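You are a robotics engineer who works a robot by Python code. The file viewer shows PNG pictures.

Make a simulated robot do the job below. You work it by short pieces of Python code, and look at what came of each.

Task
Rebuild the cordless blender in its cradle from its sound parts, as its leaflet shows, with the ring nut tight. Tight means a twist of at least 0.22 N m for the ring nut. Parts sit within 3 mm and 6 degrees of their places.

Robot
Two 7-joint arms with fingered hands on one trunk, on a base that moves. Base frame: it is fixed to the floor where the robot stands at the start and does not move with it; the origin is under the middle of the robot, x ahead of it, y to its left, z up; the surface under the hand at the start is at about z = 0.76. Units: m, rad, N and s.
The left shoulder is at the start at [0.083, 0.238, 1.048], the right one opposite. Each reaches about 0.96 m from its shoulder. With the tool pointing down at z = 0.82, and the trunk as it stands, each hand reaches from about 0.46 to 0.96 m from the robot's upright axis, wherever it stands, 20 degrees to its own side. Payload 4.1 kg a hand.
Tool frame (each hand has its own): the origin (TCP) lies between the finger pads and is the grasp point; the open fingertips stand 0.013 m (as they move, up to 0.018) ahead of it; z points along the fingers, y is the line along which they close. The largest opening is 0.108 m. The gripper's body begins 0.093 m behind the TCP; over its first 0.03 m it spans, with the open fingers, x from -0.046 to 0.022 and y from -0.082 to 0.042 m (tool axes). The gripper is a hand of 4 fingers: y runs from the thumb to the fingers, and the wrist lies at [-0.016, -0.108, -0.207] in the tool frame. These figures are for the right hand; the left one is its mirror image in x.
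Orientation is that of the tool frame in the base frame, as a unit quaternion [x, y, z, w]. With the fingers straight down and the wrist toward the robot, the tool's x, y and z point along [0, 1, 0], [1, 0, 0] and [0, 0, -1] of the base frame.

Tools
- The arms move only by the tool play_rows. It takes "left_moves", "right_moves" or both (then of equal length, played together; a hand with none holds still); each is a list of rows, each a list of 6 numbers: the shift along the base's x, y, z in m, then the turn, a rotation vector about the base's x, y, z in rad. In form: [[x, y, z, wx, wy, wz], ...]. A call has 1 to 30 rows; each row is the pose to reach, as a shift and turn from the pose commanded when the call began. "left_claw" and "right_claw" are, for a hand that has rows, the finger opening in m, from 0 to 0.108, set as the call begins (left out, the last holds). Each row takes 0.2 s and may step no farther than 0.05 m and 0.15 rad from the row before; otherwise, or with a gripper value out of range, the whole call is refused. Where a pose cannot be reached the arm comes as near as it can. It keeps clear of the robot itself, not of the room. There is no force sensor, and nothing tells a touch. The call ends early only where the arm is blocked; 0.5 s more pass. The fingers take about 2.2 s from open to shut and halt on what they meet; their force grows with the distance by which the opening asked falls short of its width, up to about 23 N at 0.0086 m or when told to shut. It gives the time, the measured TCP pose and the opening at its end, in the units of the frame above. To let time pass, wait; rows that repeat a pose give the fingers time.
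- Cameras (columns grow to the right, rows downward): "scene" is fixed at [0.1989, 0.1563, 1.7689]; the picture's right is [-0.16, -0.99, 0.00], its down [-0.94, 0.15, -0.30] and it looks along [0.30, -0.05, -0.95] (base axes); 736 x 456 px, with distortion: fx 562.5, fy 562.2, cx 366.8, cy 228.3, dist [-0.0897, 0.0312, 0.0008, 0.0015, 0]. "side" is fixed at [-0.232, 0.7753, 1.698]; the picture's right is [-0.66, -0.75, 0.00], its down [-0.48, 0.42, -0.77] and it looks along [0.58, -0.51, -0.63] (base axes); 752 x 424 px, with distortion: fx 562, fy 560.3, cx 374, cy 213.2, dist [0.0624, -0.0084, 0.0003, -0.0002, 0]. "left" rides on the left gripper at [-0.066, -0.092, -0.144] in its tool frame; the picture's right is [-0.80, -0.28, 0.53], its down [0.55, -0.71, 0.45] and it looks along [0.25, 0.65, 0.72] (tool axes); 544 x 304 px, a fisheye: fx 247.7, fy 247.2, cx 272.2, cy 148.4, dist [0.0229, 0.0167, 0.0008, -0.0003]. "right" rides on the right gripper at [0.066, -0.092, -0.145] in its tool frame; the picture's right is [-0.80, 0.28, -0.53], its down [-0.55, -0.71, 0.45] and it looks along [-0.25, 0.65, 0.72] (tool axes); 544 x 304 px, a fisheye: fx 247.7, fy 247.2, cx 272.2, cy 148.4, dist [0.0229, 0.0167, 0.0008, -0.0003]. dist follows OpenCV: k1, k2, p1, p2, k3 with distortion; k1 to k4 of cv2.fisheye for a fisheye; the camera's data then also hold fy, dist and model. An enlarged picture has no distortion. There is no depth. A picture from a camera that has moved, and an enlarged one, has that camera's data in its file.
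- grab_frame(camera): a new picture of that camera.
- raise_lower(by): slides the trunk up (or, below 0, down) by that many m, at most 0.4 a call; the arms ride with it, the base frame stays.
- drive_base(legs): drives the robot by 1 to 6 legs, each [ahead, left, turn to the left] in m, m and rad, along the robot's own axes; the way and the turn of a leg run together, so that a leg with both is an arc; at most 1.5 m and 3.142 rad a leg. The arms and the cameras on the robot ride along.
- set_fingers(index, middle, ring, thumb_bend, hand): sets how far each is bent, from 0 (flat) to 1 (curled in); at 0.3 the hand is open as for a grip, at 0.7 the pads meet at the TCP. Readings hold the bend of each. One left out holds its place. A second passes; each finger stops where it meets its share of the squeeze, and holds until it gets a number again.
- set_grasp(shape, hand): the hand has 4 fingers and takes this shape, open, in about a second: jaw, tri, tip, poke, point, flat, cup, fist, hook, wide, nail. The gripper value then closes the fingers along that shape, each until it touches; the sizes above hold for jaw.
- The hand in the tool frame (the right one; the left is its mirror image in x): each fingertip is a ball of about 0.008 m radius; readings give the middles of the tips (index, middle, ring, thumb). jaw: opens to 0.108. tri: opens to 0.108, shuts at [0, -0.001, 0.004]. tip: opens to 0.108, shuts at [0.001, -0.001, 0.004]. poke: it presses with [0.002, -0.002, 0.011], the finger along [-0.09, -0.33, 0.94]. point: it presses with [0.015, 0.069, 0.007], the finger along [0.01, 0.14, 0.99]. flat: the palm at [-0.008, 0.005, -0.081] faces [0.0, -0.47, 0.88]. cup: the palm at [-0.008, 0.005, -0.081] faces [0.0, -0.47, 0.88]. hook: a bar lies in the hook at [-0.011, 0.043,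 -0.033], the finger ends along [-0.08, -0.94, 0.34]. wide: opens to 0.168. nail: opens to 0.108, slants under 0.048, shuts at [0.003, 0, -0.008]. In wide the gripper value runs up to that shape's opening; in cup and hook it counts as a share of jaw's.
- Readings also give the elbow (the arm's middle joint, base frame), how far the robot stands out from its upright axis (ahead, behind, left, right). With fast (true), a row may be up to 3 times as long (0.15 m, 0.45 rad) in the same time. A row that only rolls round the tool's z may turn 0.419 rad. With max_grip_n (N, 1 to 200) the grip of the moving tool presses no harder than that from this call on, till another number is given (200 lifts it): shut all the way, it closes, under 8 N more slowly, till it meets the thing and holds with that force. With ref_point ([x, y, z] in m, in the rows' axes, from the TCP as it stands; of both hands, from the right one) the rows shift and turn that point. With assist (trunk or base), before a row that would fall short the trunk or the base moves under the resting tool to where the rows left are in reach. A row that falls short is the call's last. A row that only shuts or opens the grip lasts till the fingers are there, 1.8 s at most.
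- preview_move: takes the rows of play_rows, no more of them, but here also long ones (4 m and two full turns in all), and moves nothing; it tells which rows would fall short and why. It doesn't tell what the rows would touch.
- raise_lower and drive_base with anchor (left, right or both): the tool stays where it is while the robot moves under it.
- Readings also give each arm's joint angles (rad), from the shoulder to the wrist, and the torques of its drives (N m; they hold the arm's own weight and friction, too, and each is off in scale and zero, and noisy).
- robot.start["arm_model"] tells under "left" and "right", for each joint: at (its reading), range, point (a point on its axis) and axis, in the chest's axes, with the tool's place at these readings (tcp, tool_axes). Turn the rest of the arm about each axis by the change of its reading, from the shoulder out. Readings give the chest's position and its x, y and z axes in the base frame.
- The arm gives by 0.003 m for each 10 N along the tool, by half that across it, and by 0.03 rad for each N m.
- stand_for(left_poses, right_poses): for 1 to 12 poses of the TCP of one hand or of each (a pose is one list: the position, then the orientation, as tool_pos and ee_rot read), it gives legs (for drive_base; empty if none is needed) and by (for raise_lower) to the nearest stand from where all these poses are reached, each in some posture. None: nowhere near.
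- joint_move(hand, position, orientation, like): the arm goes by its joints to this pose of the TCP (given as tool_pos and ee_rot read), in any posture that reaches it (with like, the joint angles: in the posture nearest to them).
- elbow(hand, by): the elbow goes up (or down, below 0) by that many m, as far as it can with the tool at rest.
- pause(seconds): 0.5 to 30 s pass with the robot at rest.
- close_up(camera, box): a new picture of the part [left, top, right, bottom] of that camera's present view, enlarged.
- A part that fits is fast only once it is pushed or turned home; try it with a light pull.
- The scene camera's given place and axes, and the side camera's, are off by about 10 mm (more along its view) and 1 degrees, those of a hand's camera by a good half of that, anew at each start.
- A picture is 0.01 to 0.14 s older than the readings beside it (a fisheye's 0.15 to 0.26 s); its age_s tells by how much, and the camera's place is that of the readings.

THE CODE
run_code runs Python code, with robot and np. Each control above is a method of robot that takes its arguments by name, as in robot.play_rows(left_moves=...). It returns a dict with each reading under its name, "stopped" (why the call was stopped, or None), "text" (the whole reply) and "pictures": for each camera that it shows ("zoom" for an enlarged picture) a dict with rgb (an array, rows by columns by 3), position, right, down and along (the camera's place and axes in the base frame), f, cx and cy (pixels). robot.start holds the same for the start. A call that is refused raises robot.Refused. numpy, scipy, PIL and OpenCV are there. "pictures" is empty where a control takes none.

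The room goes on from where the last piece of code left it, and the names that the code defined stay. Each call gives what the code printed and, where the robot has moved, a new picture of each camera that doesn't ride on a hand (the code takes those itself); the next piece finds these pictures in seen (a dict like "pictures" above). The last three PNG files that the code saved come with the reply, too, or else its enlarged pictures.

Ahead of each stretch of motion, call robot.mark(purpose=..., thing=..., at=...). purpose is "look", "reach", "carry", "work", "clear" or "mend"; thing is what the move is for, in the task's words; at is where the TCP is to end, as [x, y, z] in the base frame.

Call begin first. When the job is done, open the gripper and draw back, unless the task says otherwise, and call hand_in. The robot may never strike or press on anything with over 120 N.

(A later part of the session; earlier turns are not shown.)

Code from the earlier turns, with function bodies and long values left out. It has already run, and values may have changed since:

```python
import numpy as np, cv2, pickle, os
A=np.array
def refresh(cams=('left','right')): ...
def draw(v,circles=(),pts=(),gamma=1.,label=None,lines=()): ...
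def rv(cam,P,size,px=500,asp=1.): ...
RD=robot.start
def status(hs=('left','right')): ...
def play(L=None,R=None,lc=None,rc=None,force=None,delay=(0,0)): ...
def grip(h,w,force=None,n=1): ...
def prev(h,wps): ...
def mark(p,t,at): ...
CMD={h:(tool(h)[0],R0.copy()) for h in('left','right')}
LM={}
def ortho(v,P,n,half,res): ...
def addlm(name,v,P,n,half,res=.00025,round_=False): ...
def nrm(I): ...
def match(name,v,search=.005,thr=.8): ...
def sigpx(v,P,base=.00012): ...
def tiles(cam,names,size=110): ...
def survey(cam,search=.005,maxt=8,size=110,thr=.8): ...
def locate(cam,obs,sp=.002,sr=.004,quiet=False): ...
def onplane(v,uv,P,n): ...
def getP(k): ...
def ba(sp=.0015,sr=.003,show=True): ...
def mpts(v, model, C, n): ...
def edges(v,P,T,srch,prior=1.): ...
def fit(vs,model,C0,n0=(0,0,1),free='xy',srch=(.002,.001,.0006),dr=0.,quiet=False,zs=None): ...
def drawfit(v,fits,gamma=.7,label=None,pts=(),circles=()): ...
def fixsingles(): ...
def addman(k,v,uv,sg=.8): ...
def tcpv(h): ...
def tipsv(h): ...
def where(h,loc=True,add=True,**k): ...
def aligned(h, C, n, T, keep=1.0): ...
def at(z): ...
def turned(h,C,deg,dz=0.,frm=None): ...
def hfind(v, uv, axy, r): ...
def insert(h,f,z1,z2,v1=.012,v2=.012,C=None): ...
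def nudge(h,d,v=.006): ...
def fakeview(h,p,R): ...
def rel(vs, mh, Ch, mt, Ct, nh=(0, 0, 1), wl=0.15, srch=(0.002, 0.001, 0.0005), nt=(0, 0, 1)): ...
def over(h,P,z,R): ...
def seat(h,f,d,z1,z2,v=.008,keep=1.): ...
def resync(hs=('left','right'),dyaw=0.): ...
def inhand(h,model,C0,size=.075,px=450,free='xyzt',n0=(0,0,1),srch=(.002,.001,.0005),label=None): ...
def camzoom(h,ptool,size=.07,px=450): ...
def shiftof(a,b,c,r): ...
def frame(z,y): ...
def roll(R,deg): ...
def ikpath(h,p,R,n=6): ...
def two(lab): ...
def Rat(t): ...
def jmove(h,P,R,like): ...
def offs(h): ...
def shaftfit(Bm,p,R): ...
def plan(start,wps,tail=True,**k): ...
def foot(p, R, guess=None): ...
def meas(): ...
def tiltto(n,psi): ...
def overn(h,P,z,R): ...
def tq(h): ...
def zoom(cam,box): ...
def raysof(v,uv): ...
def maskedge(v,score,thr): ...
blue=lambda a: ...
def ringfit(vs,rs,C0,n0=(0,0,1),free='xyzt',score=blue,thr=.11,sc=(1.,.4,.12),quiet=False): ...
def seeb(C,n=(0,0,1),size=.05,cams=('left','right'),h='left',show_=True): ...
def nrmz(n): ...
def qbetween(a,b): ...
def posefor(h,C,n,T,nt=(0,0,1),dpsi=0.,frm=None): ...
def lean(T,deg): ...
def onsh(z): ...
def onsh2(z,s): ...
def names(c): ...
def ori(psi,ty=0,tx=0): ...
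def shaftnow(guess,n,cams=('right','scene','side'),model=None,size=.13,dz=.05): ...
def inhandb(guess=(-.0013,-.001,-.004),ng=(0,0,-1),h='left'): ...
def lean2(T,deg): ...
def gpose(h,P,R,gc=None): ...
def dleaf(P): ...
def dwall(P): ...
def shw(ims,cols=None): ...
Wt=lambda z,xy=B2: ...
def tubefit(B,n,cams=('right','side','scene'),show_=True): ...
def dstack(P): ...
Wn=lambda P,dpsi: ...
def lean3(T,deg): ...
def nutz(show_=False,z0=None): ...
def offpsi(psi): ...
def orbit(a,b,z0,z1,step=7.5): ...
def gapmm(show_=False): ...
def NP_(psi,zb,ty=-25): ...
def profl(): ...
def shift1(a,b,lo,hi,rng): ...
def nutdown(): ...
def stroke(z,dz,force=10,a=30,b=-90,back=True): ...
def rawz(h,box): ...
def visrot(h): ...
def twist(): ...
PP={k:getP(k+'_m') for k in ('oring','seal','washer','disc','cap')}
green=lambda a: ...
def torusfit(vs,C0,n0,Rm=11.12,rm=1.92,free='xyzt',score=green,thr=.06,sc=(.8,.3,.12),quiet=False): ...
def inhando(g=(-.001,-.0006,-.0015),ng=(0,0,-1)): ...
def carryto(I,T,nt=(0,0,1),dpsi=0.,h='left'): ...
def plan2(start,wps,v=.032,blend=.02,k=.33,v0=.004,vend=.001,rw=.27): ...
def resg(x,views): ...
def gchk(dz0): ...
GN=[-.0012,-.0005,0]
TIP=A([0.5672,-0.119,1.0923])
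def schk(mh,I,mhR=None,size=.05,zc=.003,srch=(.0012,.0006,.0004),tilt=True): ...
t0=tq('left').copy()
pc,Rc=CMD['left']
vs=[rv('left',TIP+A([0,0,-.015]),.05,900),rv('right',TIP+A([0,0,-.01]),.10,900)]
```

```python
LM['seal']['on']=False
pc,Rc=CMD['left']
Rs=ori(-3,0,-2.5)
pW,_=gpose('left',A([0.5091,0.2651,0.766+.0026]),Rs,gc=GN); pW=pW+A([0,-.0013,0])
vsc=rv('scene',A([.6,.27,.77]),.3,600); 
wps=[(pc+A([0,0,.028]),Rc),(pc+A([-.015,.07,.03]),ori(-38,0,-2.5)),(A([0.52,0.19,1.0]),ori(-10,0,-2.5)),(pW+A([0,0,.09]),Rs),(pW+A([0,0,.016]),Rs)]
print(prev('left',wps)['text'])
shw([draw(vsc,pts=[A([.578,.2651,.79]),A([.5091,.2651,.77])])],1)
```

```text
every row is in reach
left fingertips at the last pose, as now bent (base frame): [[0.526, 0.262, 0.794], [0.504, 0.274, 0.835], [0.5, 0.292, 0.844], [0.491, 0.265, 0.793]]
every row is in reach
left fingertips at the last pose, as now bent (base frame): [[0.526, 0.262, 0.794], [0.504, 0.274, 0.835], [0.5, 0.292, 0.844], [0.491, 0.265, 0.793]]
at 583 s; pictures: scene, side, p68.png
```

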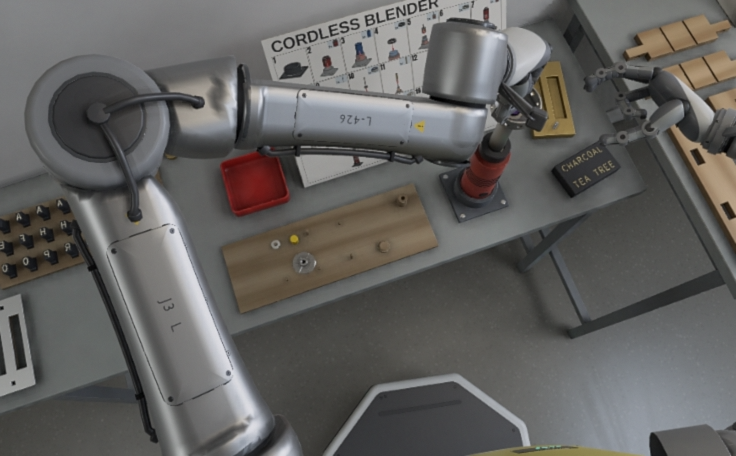

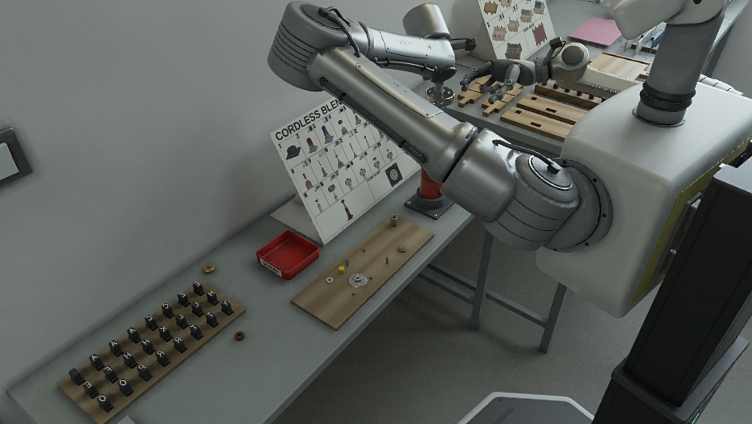

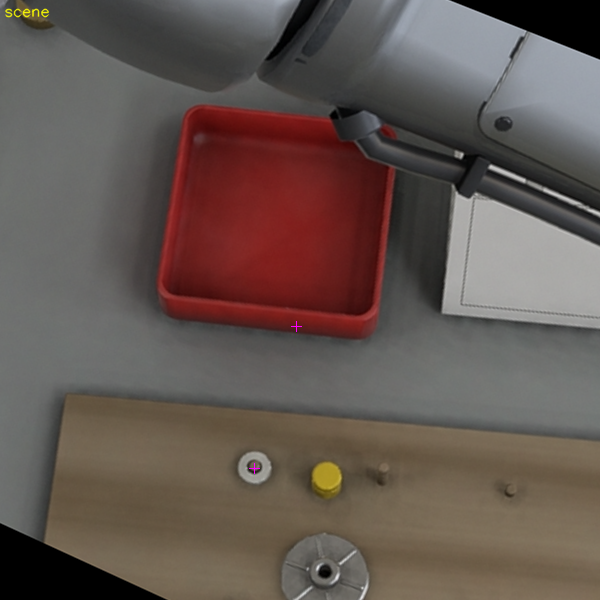

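```python
mark('clear','seal',wps[1][0])
rows=plan2(CMD['left'],wps,v=.045,blend=.025); print(len(rows))
k=next(i for i,(q,_) in enumerate(rows) if q[1]>pc[1]+.05)
mark('reach','washer',pW)
play(L=rows,lc=.027)
refresh(); status(); where('left'); print(RD['left_fingertips'])
mwash=[('c',7.9,-0.3,'far'),('c',7.9,-3.2,'near'),('s',8,-2.8,-.8),('c',3.9,0,'near')]
vL=rv('left',PP['washer'],0.04,600)
fs=fit([vL],mwash,A([0.5091,0.2651,0.7695]),free='xy')
p,R=tcpv('left'); print('in tool',R.T@(fs[0]-p))
vs=[rv(c,A([0.567,-0.119,1.075]),0.08,600) for c in ['scene','side']]
shw([drawfit(vL,[fs])]+[draw(v) for v in vs],3)
```

```text
24
left pos [0.509  0.2651 0.7843] err mm [-1.6  0.7 -1.3] rot err deg [ 0.07 -0.42 -0.65] w 0.0272 q [ 1.17  1.22 -2.08  2.19 -0.07 -0.94  2.06]
right pos [ 0.562  -0.253   1.0486] err mm [ 0.   2.  -1.4] rot err deg [-0.02  0.67  0.21] w 0.0753 q [ 0.16  1.11 -0.18  1.83 -1.14  0.61 -2.7 ]
locate ('left', 225) n 3 in 3 med 0.31 corr mm [ 0.  -0.2 -0.5] deg [-0.01  0.04  0.11] sd mm [0.59 0.6  0.79]
left vis [0.5105 0.2661 0.7842] vis-cmd [-0.1  1.7 -1.4] [-0.02 -0.31 -0.47] read-cmd [-1.6  0.7 -1.3] [ 0.07 -0.42 -0.65] w 0.0272
[[-0.0012, 0.0212, -0.0087], [0.009, -0.0039, -0.0511], [0.0269, -0.0082, -0.0601], [0.0005, -0.022, -0.0085]]
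fit [0.5094 0.2654 0.7695] tilt deg [-0.  0.] ['left 68%'] 
in tool [-0.0008 -0.0018  0.0146]
at 588 s; pictures: scene, side, p69.png
```

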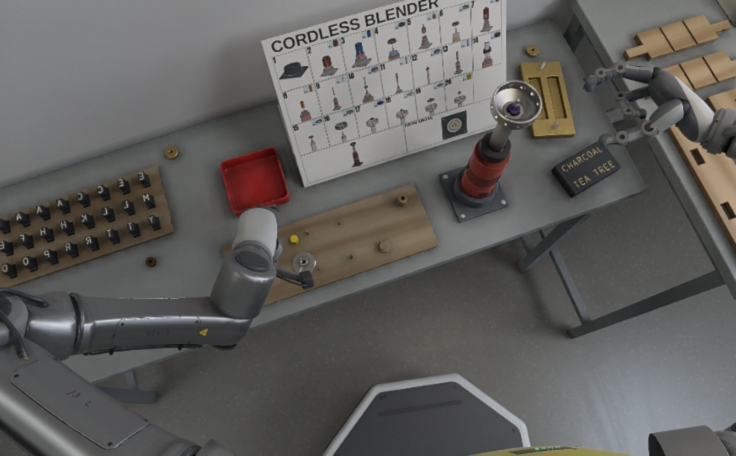

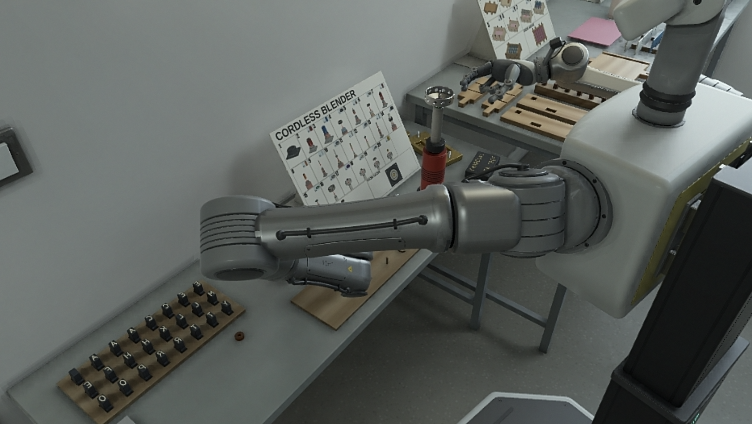

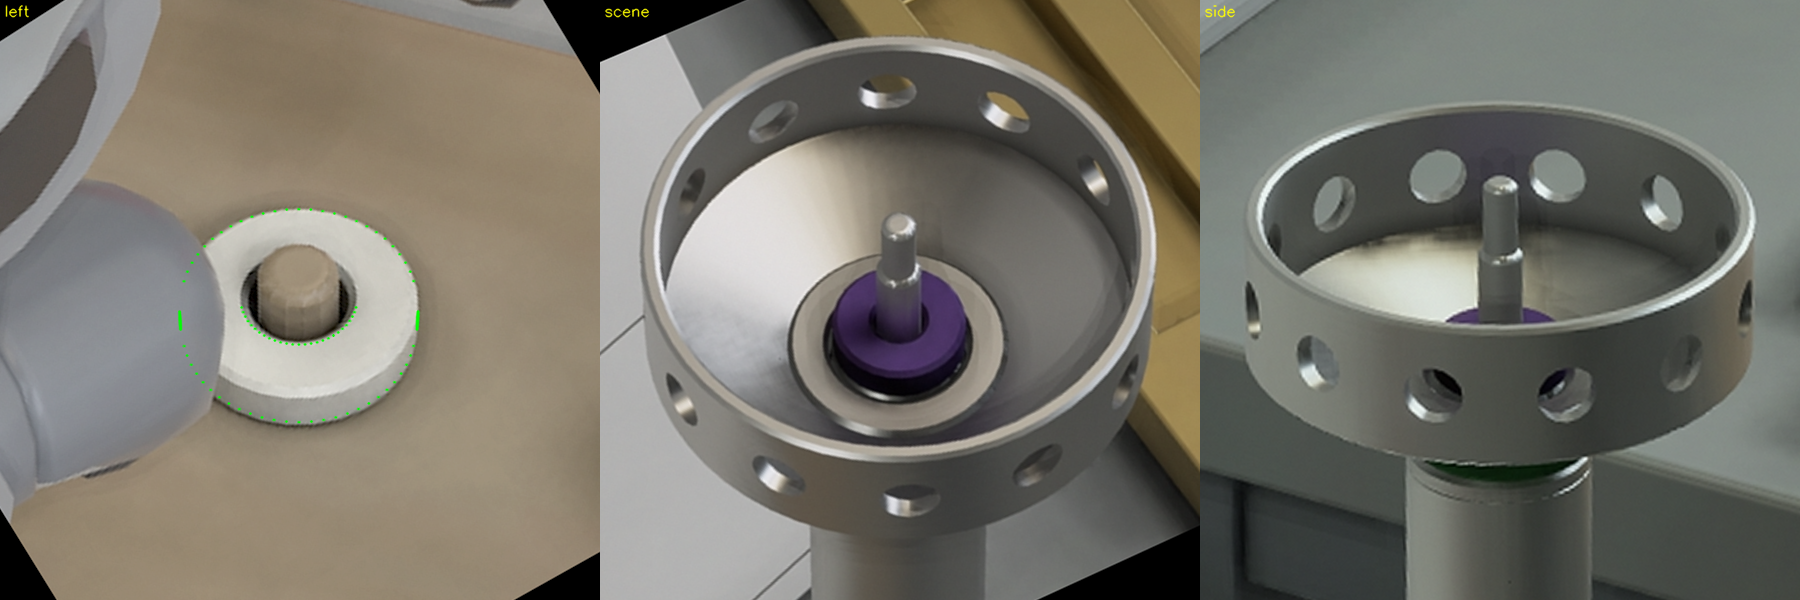

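```python
Cb=A([fs[0][0],fs[0][1],0.766]); d=Cb-(p+R@A([-.0009,-.0008,.0027])); print(d)
pc,Rc=CMD['left']; t0=tq('left').copy()
play(L=plan2(CMD['left'],[(pc+A([d[0],d[1],-.006]),Rc),(pc+d,Rc)],v=.006,blend=.004))
refresh(); where('left'); print('dtq',np.round(tq('left')-t0,2),RD['left_fingertips'])
vL=rv('left',PP['washer'],0.05,800)
fs=fit([vL],mwash,A([0.5094,0.2654,0.7695]),free='xy'); p,R=tcpv('left'); print('in tool',R.T@(fs[0]-p))
shw([drawfit(vL,[fs])],1)
```

```text
[-0.0004  0.0001 -0.0155]
locate ('left', 226) n 3 in 3 med 0.25 corr mm [ 1.1  0.1 -1. ] deg [-0.03  0.03  0.09] sd mm [0.56 0.56 0.77]
left vis [0.5096 0.2662 0.7686] vis-cmd [-0.6  1.7 -1.5] [ 0.12 -0.32 -0.42] read-cmd [-2.   0.4 -2.1] [ 0.15 -0.34 -0.64] w 0.0273
dtq [-0.02  0.18 -0.05  0.55  0.06  0.09  0.  ] [[-0.0012, 0.0212, -0.0087], [0.009, -0.0039, -0.0511], [0.0269, -0.0082, -0.0601], [0.0005, -0.022, -0.0085]]
fit [0.5094 0.2653 0.7695] tilt deg [-0.  0.] ['left 93%'] 
in tool [-0.0009 -0.     -0.0009]
at 589 s; pictures: scene, side, p70.png
```

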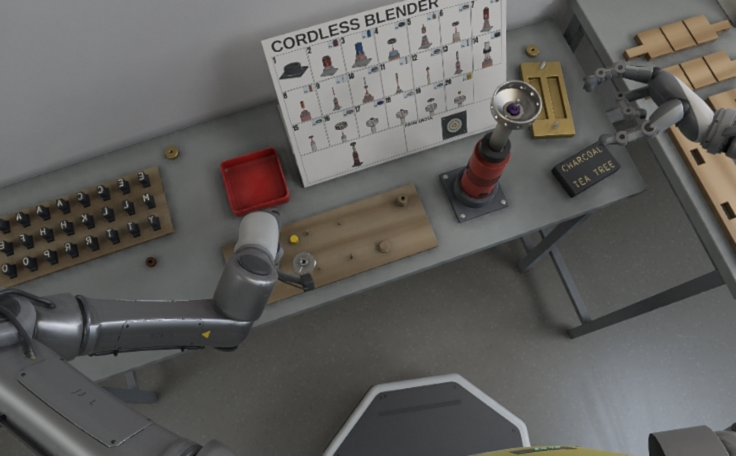

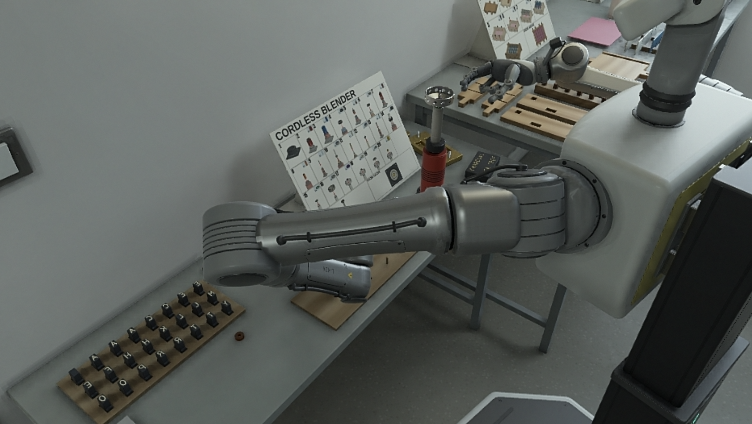

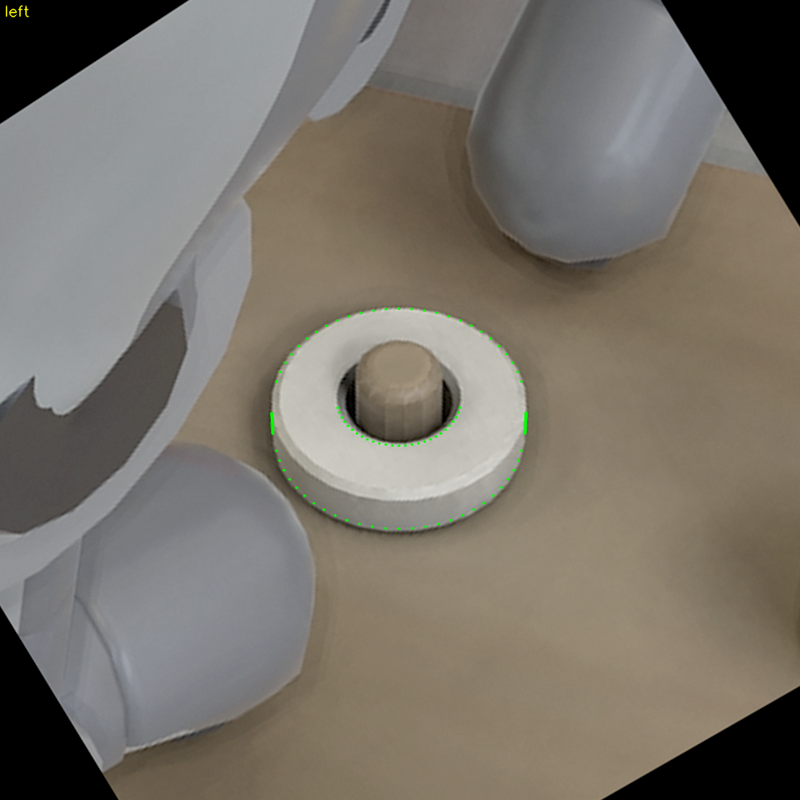

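```python
grip('left',0.0,force=4)
print(RD['left_width'],RD['left_fingertips'])
refresh(); v0=rv('left',PP['washer'],0.04,600)
mark('carry','washer',[0.567,-0.119,1.10])
nudge('left',[0,0,.014],v=.004)
print(RD['left_width'],RD['left_fingertips'])
refresh(); p,R=tcpv('left'); C0=p+R@A([-.001,-.0008,-.0009])
vL=rv('left',C0,0.04,600)
shw([draw(v0),draw(vL,pts=[C0])],2)
```

```text
0.0089 [[-0.0027, 0.012, -0.0073], [0.0088, -0.0037, -0.0547], [0.0269, -0.0075, -0.0637], [-0.0013, -0.013, -0.0094]]
0.0072 [[-0.0027, 0.012, -0.0073], [0.0089, -0.0043, -0.0573], [0.0267, -0.0073, -0.0652], [-0.0013, -0.013, -0.0094]]
at 592 s; pictures: scene, side, p71.png
```

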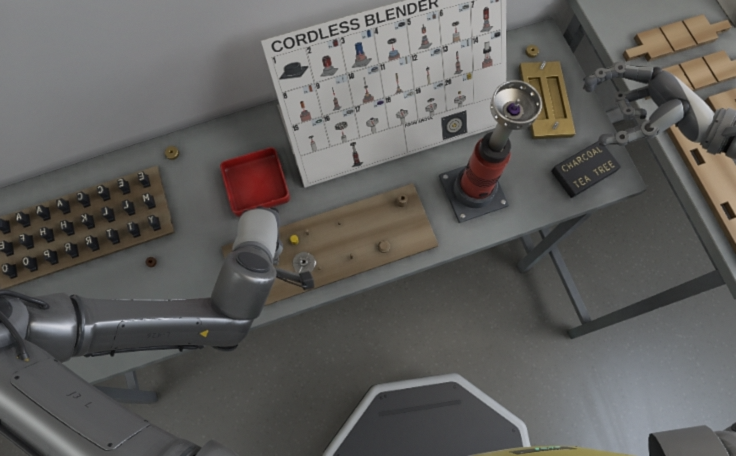

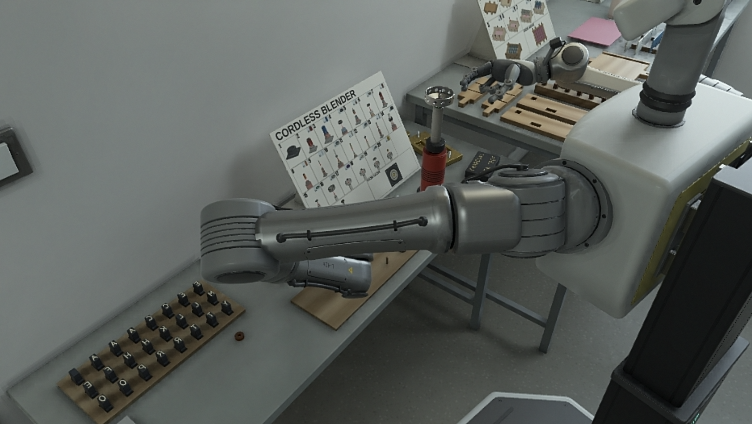

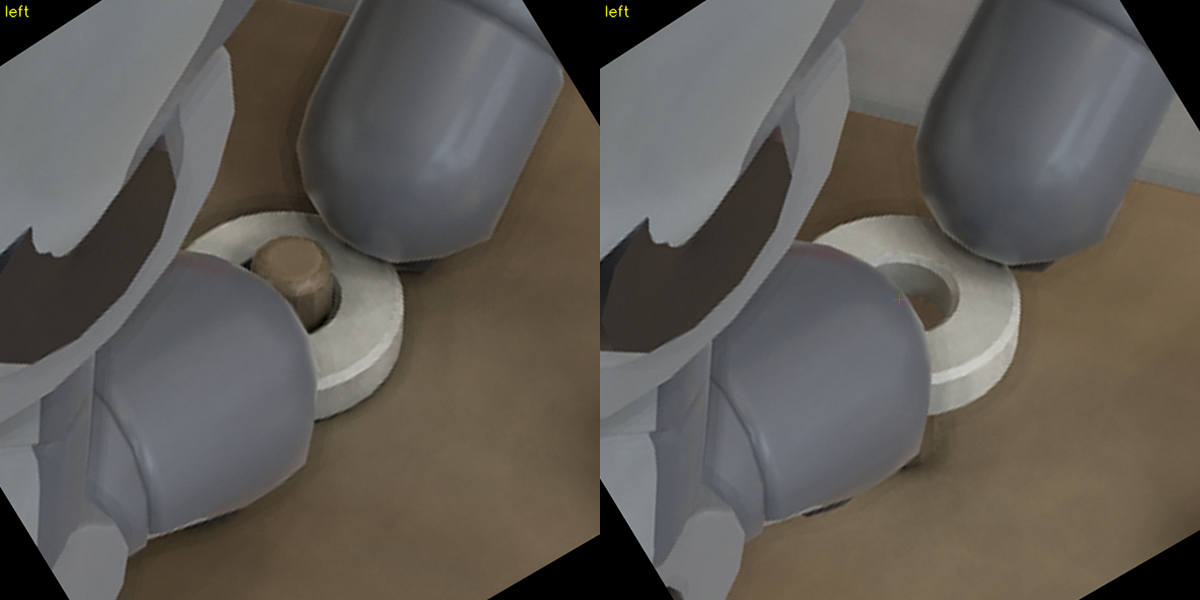

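```python
mwash=[('c',7.9,-0.3,'far'),('c',7.9,-3.2,'near'),('s',8,-2.8,-.8),('c',3.9,0,'all'),('c',7.45,0,'near'),('c',3.4,-3.0,'far')]
vL=rv('left',C0,0.03,800)
f1=fit([vL],mwash,C0+A([0,-.0008,0]),free='xy',srch=(.001,.0005)); f2=fit([vL],mwash,f1[0],free='xyt',srch=(.001,.0005,.0003))
shw([drawfit(vL,[f1]),drawfit(vL,[f2])],2)
print(R.T@(f1[0]-p),R.T@(f2[0]-p),R.T@f2[1])
```

```text
fit [0.5079 0.2648 0.7849] tilt deg [ 0. -0.] ['left 36%'] 
fit [0.5084 0.2649 0.7849] tilt deg [4.   0.21] ['left 48%'] 
[-0.001  -0.0008 -0.0009] [-0.0008 -0.0003 -0.0009] [ 0.0095  0.118  -0.993 ]
at 592 s; pictures: p72.png
```

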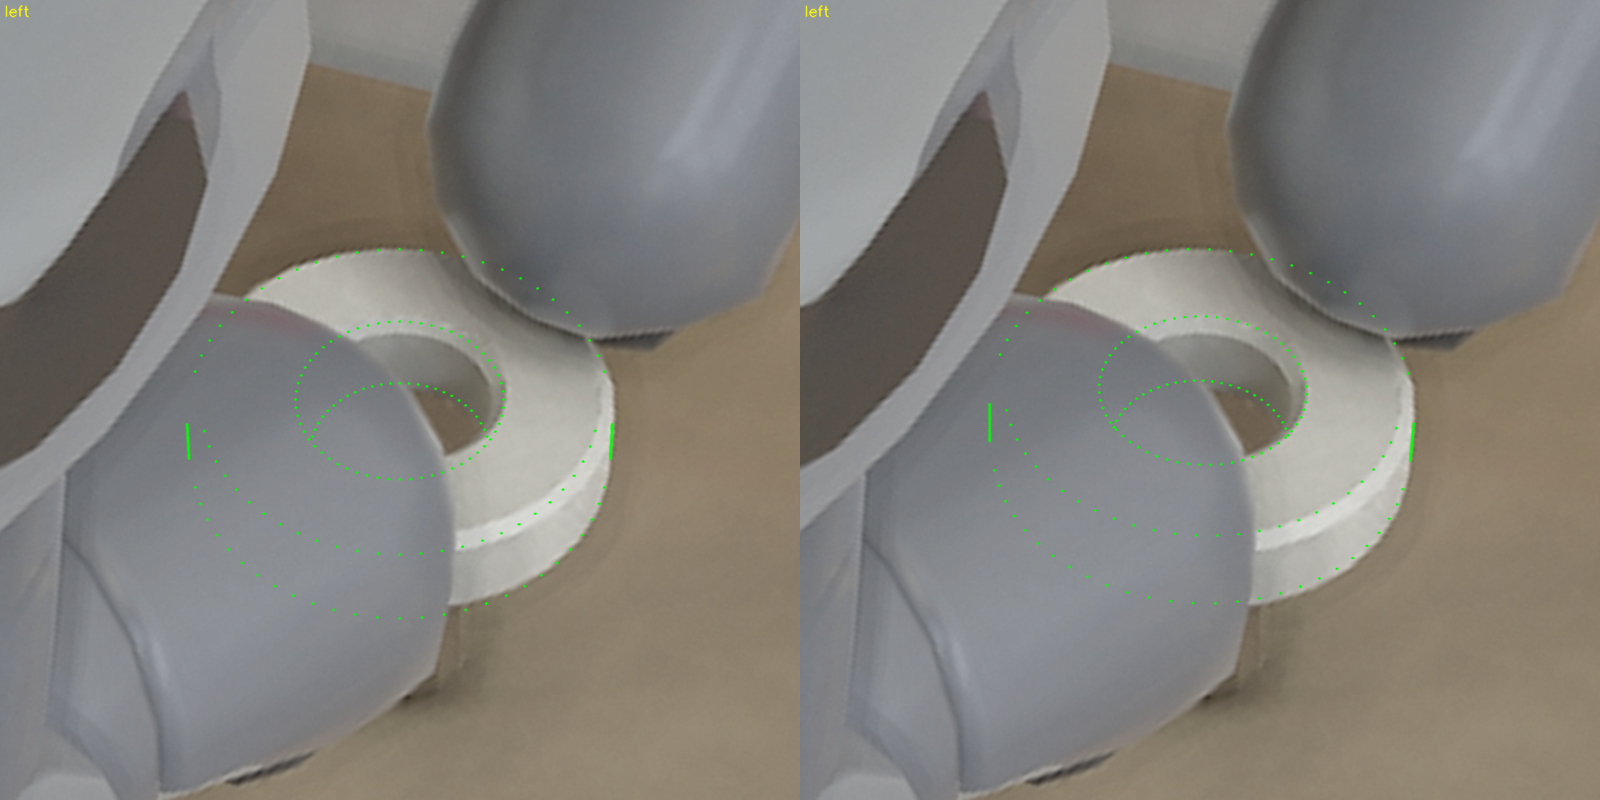

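```python
IW=(R.T@(f2[0]-p),R.T@f2[1])
RT=ori(-45,0,-2.5)
pT=A([0.5667,-0.1187,1.0923+.0035+.004])-offs('left')-RT@IW[0]+A([.0003,0,.0003])
pc,Rc=CMD['left']
wps=[(pc+A([0,0,0.06]),Rc),(A([0.53,0.12,1.05]),ori(-25,0,-2.5)),(pT+A([-0.008,0.06,0.022]),RT),(pT+A([0,0,0.016]),RT),(pT,RT)]
rows=plan2(CMD['left'],wps,v=.035,blend=.025); print(len(rows))
mark('carry','washer',pT)
play(L=rows)
refresh(); status()
p,R=tcpv('left'); Cn=p+R@IW[0]; print('pred',Cn,RD['left_width'],RD['left_fingertips'])
vs=[rv(c,TIP+A([0,0,-0.002]),0.05,900) for c in ['left','right']]
shw([draw(v,gamma=.8) for v in vs],2)
```

```text
26
left pos [ 0.5679 -0.1195  1.1   ] err mm [-0.8 -0.5 -0.2] rot err deg [-0.16 -0.16 -0.44] w 0.0072 q [ 2.1   0.67 -1.88  2.03  1.14 -0.6   1.35]
right pos [ 0.562  -0.2537  1.0485] err mm [ 0.   1.3 -1.5] rot err deg [-0.02  0.67  0.21] w 0.0753 q [ 0.17  1.12 -0.19  1.84 -1.14  0.61 -2.69]
pred [ 0.5685 -0.1206  1.1001] 0.0072 [[-0.0027, 0.012, -0.0073], [0.0089, -0.0043, -0.0573], [0.0267, -0.0073, -0.0652], [-0.0013, -0.013, -0.0094]]
at 597 s; pictures: scene, side, p73.png
```

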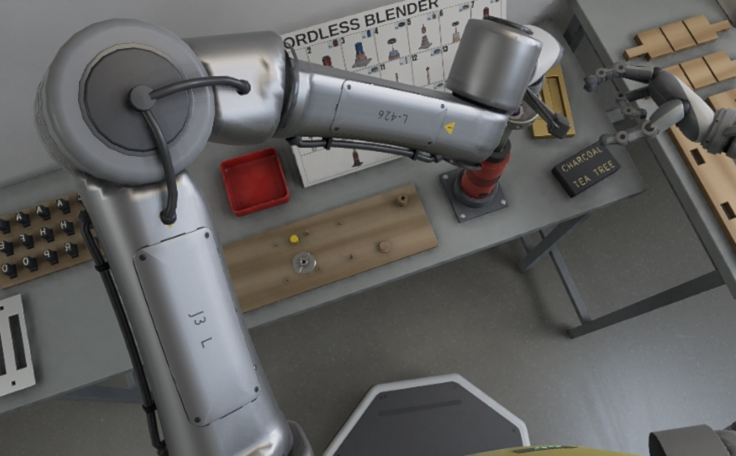

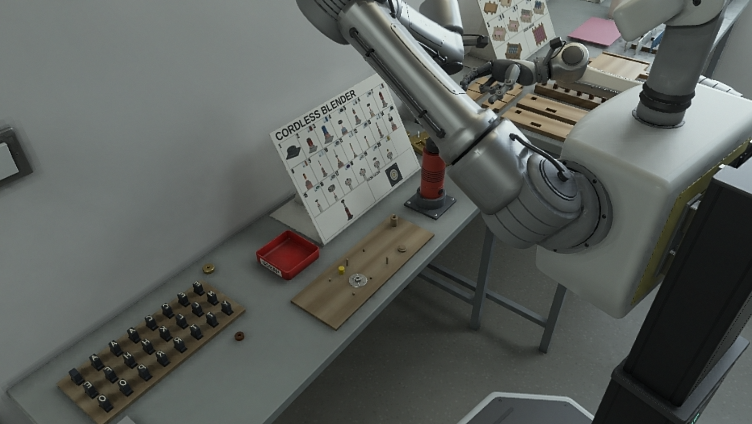

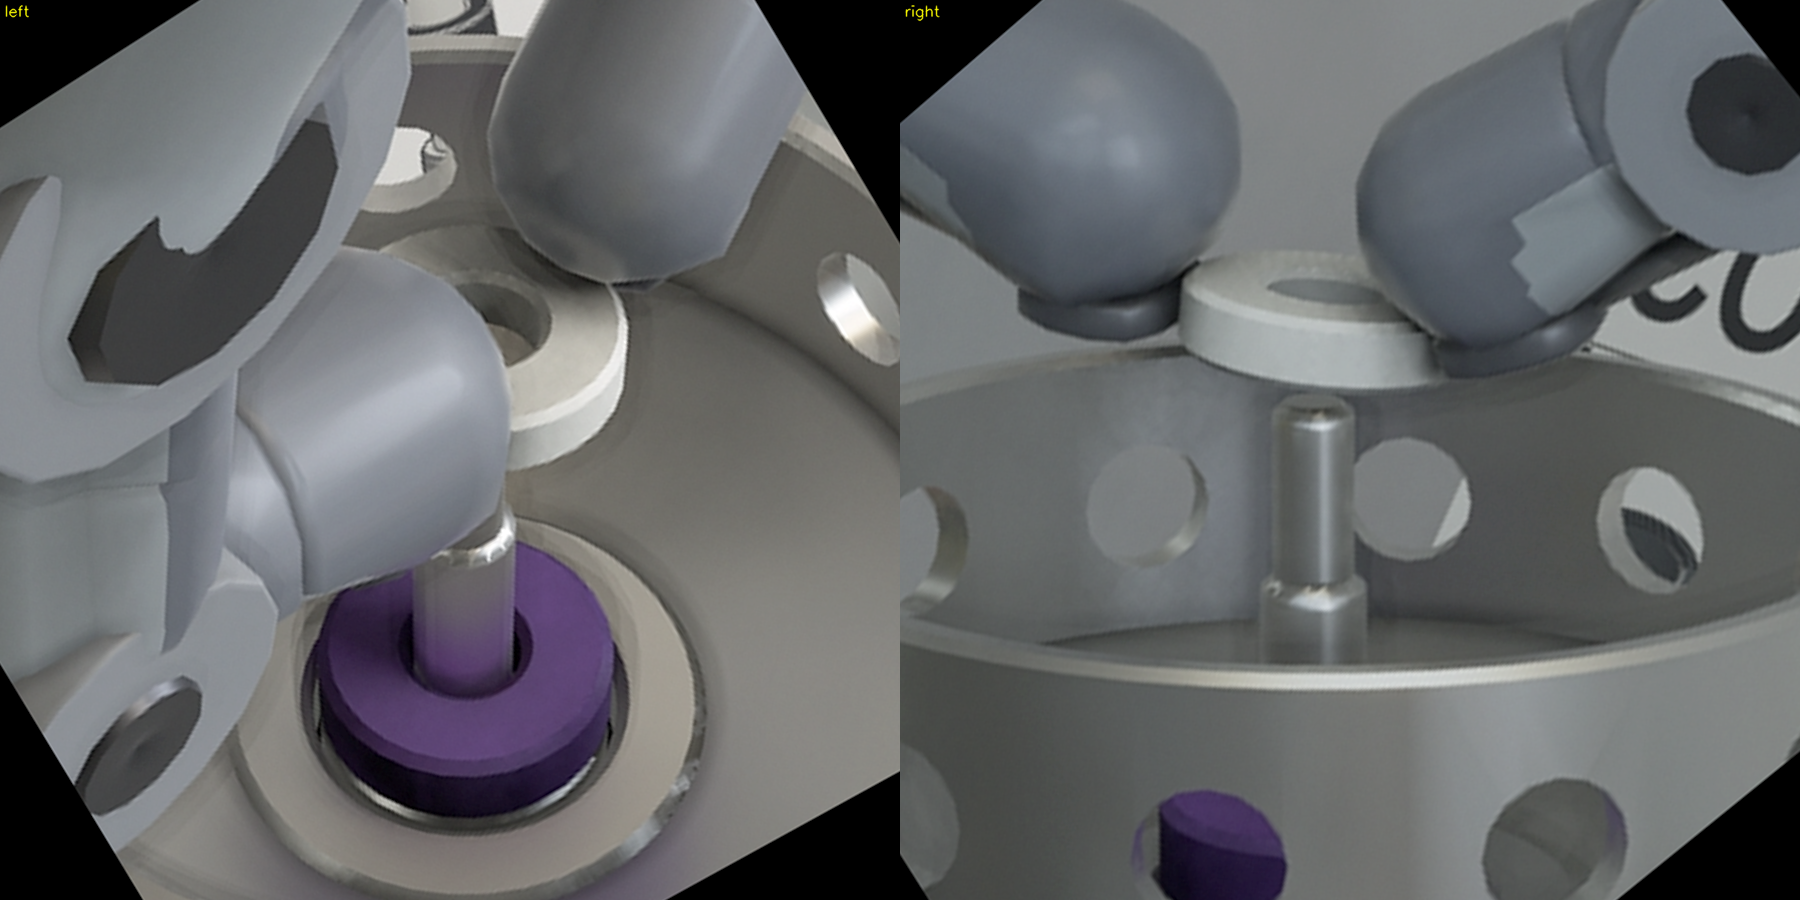

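```python
nudge('left',[-.0002,.001,-.0018],v=.002)
refresh(); print(RD['left_width'],np.round(tq('left'),2))
vs=[rv(c,TIP+A([0,0,-0.002]),0.05,900) for c in ['left','right']]
shw([draw(v,gamma=.8) for v in vs],2)
```

```text
0.0072 [19.52  8.79  8.51 -5.44 -0.91  0.14 -0.02]
at 598 s; pictures: scene, side, p74.png
```

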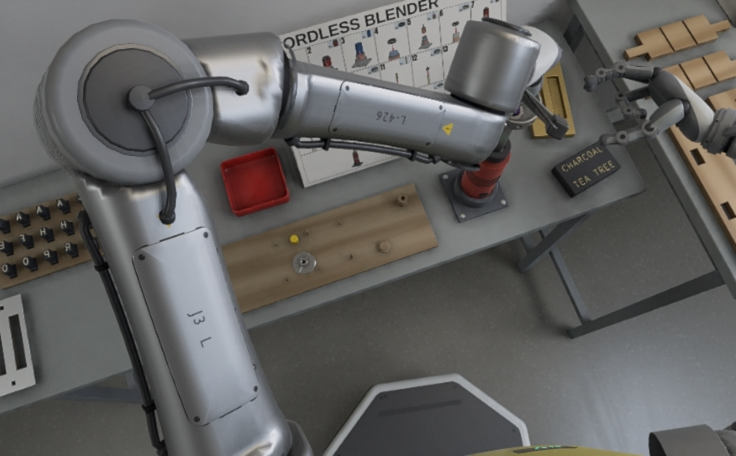

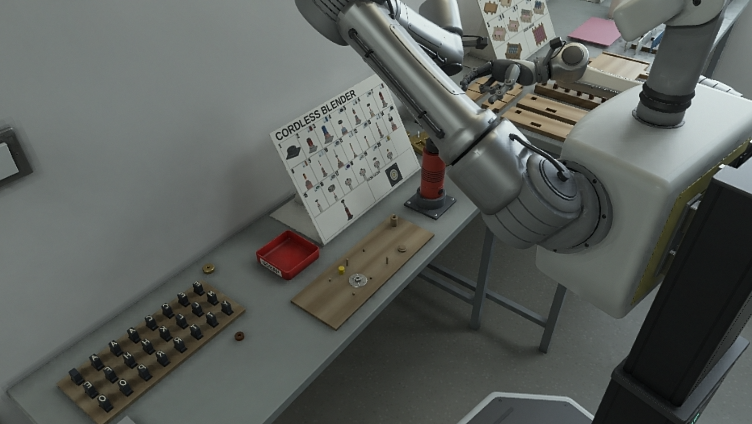

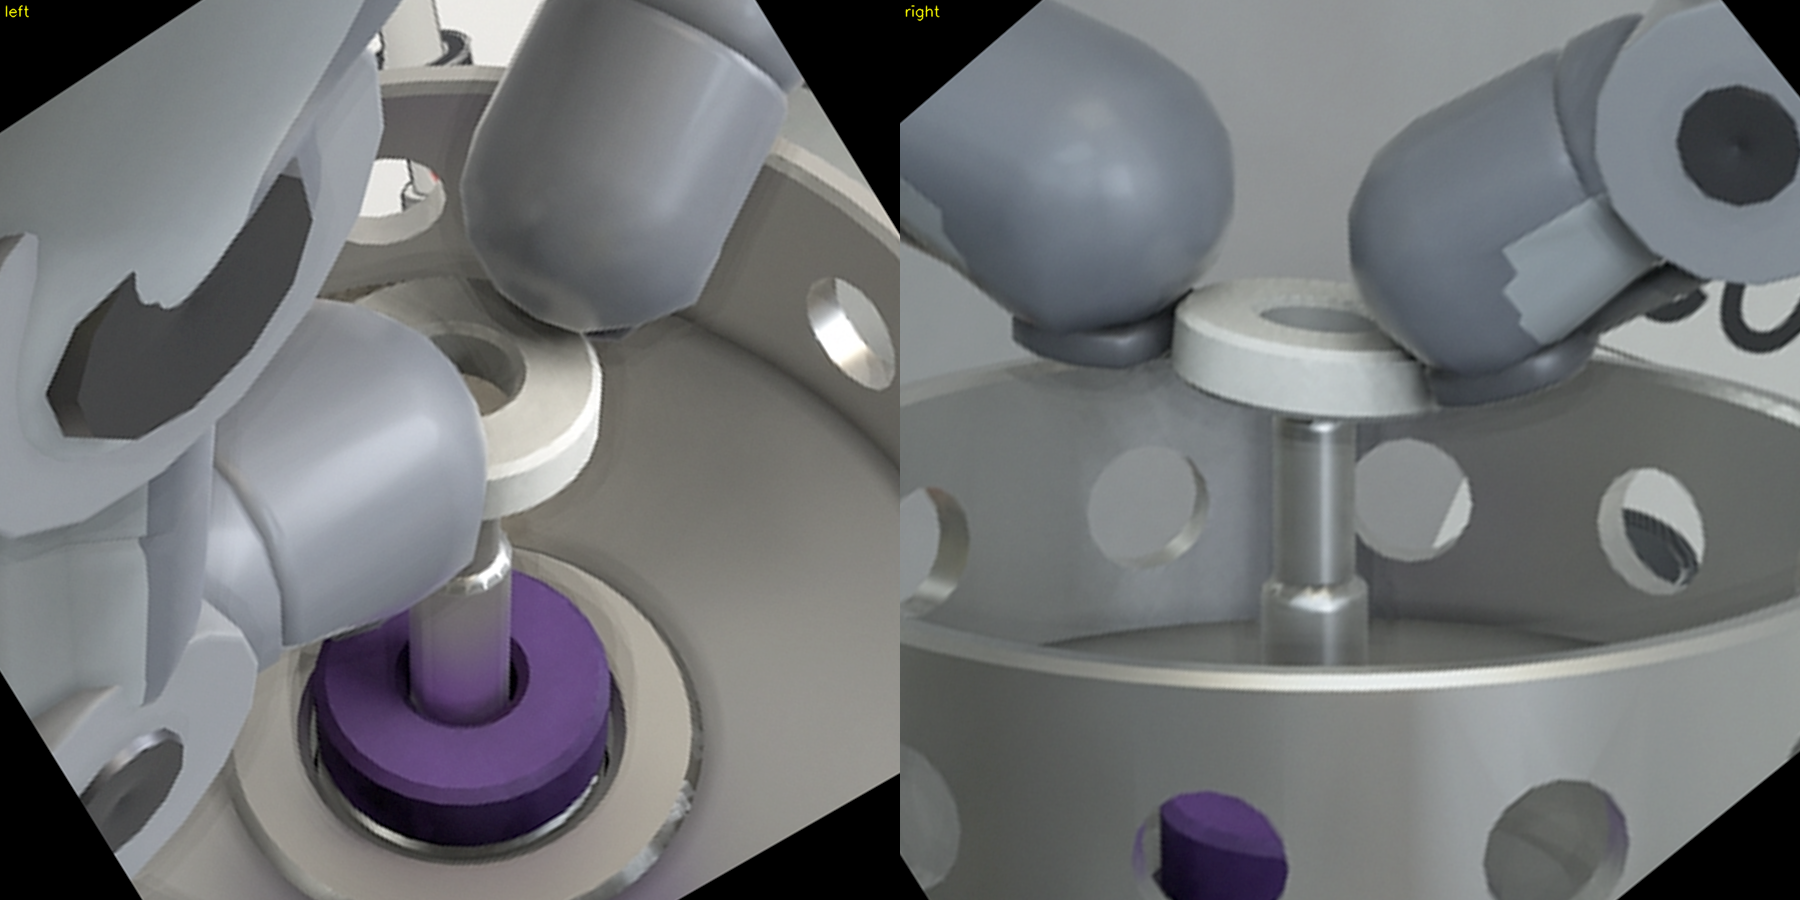

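```python
pc,Rc=CMD['left']; t0=tq('left').copy()
play(L=plan2(CMD['left'],[(pc+A([-.0002,-.0001,-.0085]),Rc)],v=.0025,v0=.001))
print('dtq',np.round(tq('left')-t0,2),RD['left_width'])
refresh()
vs=[rv('left',TIP+A([0,0,-.005]),.05,900),rv('right',TIP+A([0,0,0]),.09,900)]
shw([draw(v,gamma=.8) for v in vs],2)
```

```text
dtq [-0.47 -1.37 -1.03  0.32 -0.03  0.17  0.04] 0.0072
at 600 s; pictures: scene, side, p75.png
```

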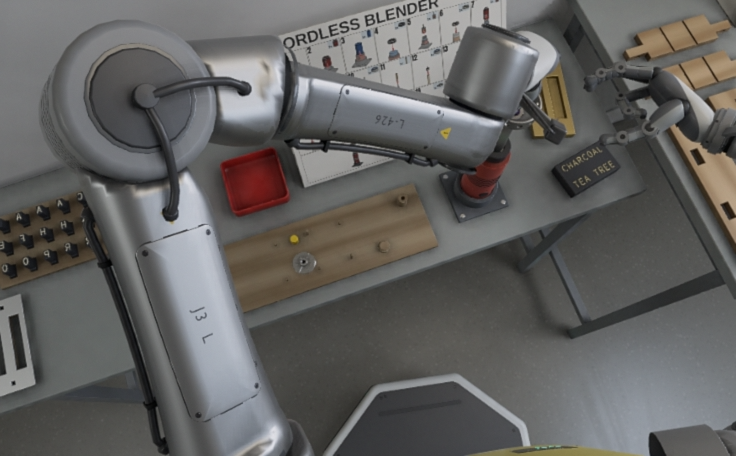

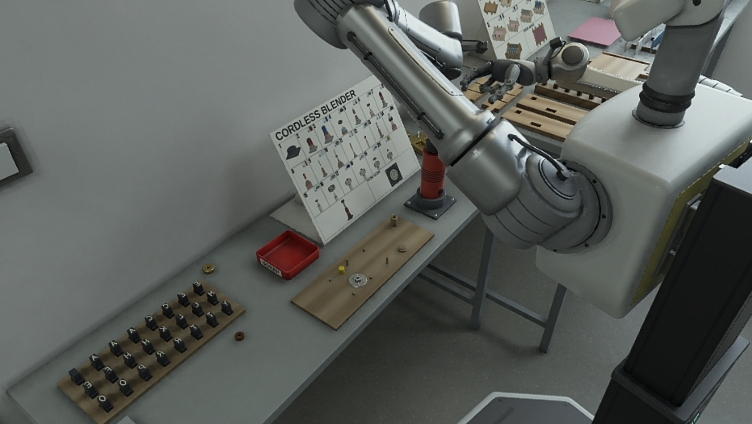

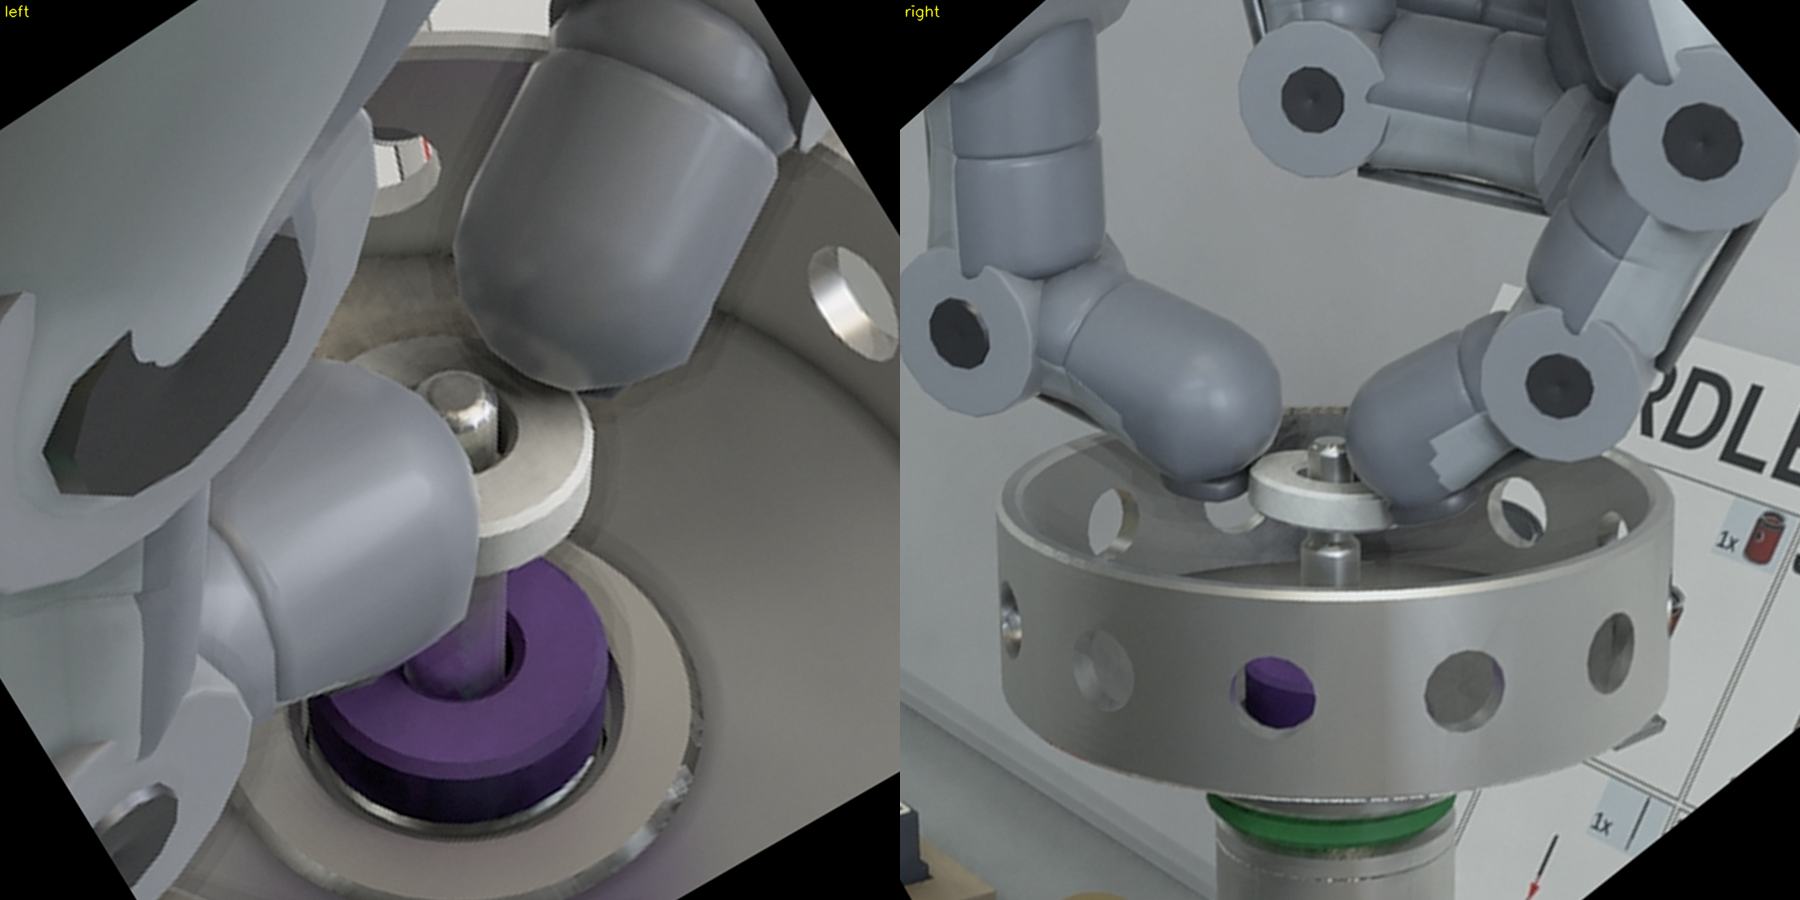

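```python
pc,Rc=CMD['left']
mark('clear','washer',pc+A([0,0,.03]))
play(L=[(pc+A([0,-.0003,0]),Rc),(pc+A([0,-.0003,0]),Rc)],lc=.016)
print('dtq',np.round(tq('left')-t0,2),RD['left_width'])
refresh()
vs=[rv('left',TIP+A([0,0,-.012]),.05,900),rv('right',TIP+A([0,0,-.01]),.09,900)]
shw([draw(v,gamma=.8) for v in vs],2)
```

```text
dtq [-0.63 -0.44 -0.17  0.33  0.14  0.1   0.05] 0.016
at 601 s; pictures: scene, side, p76.png
```

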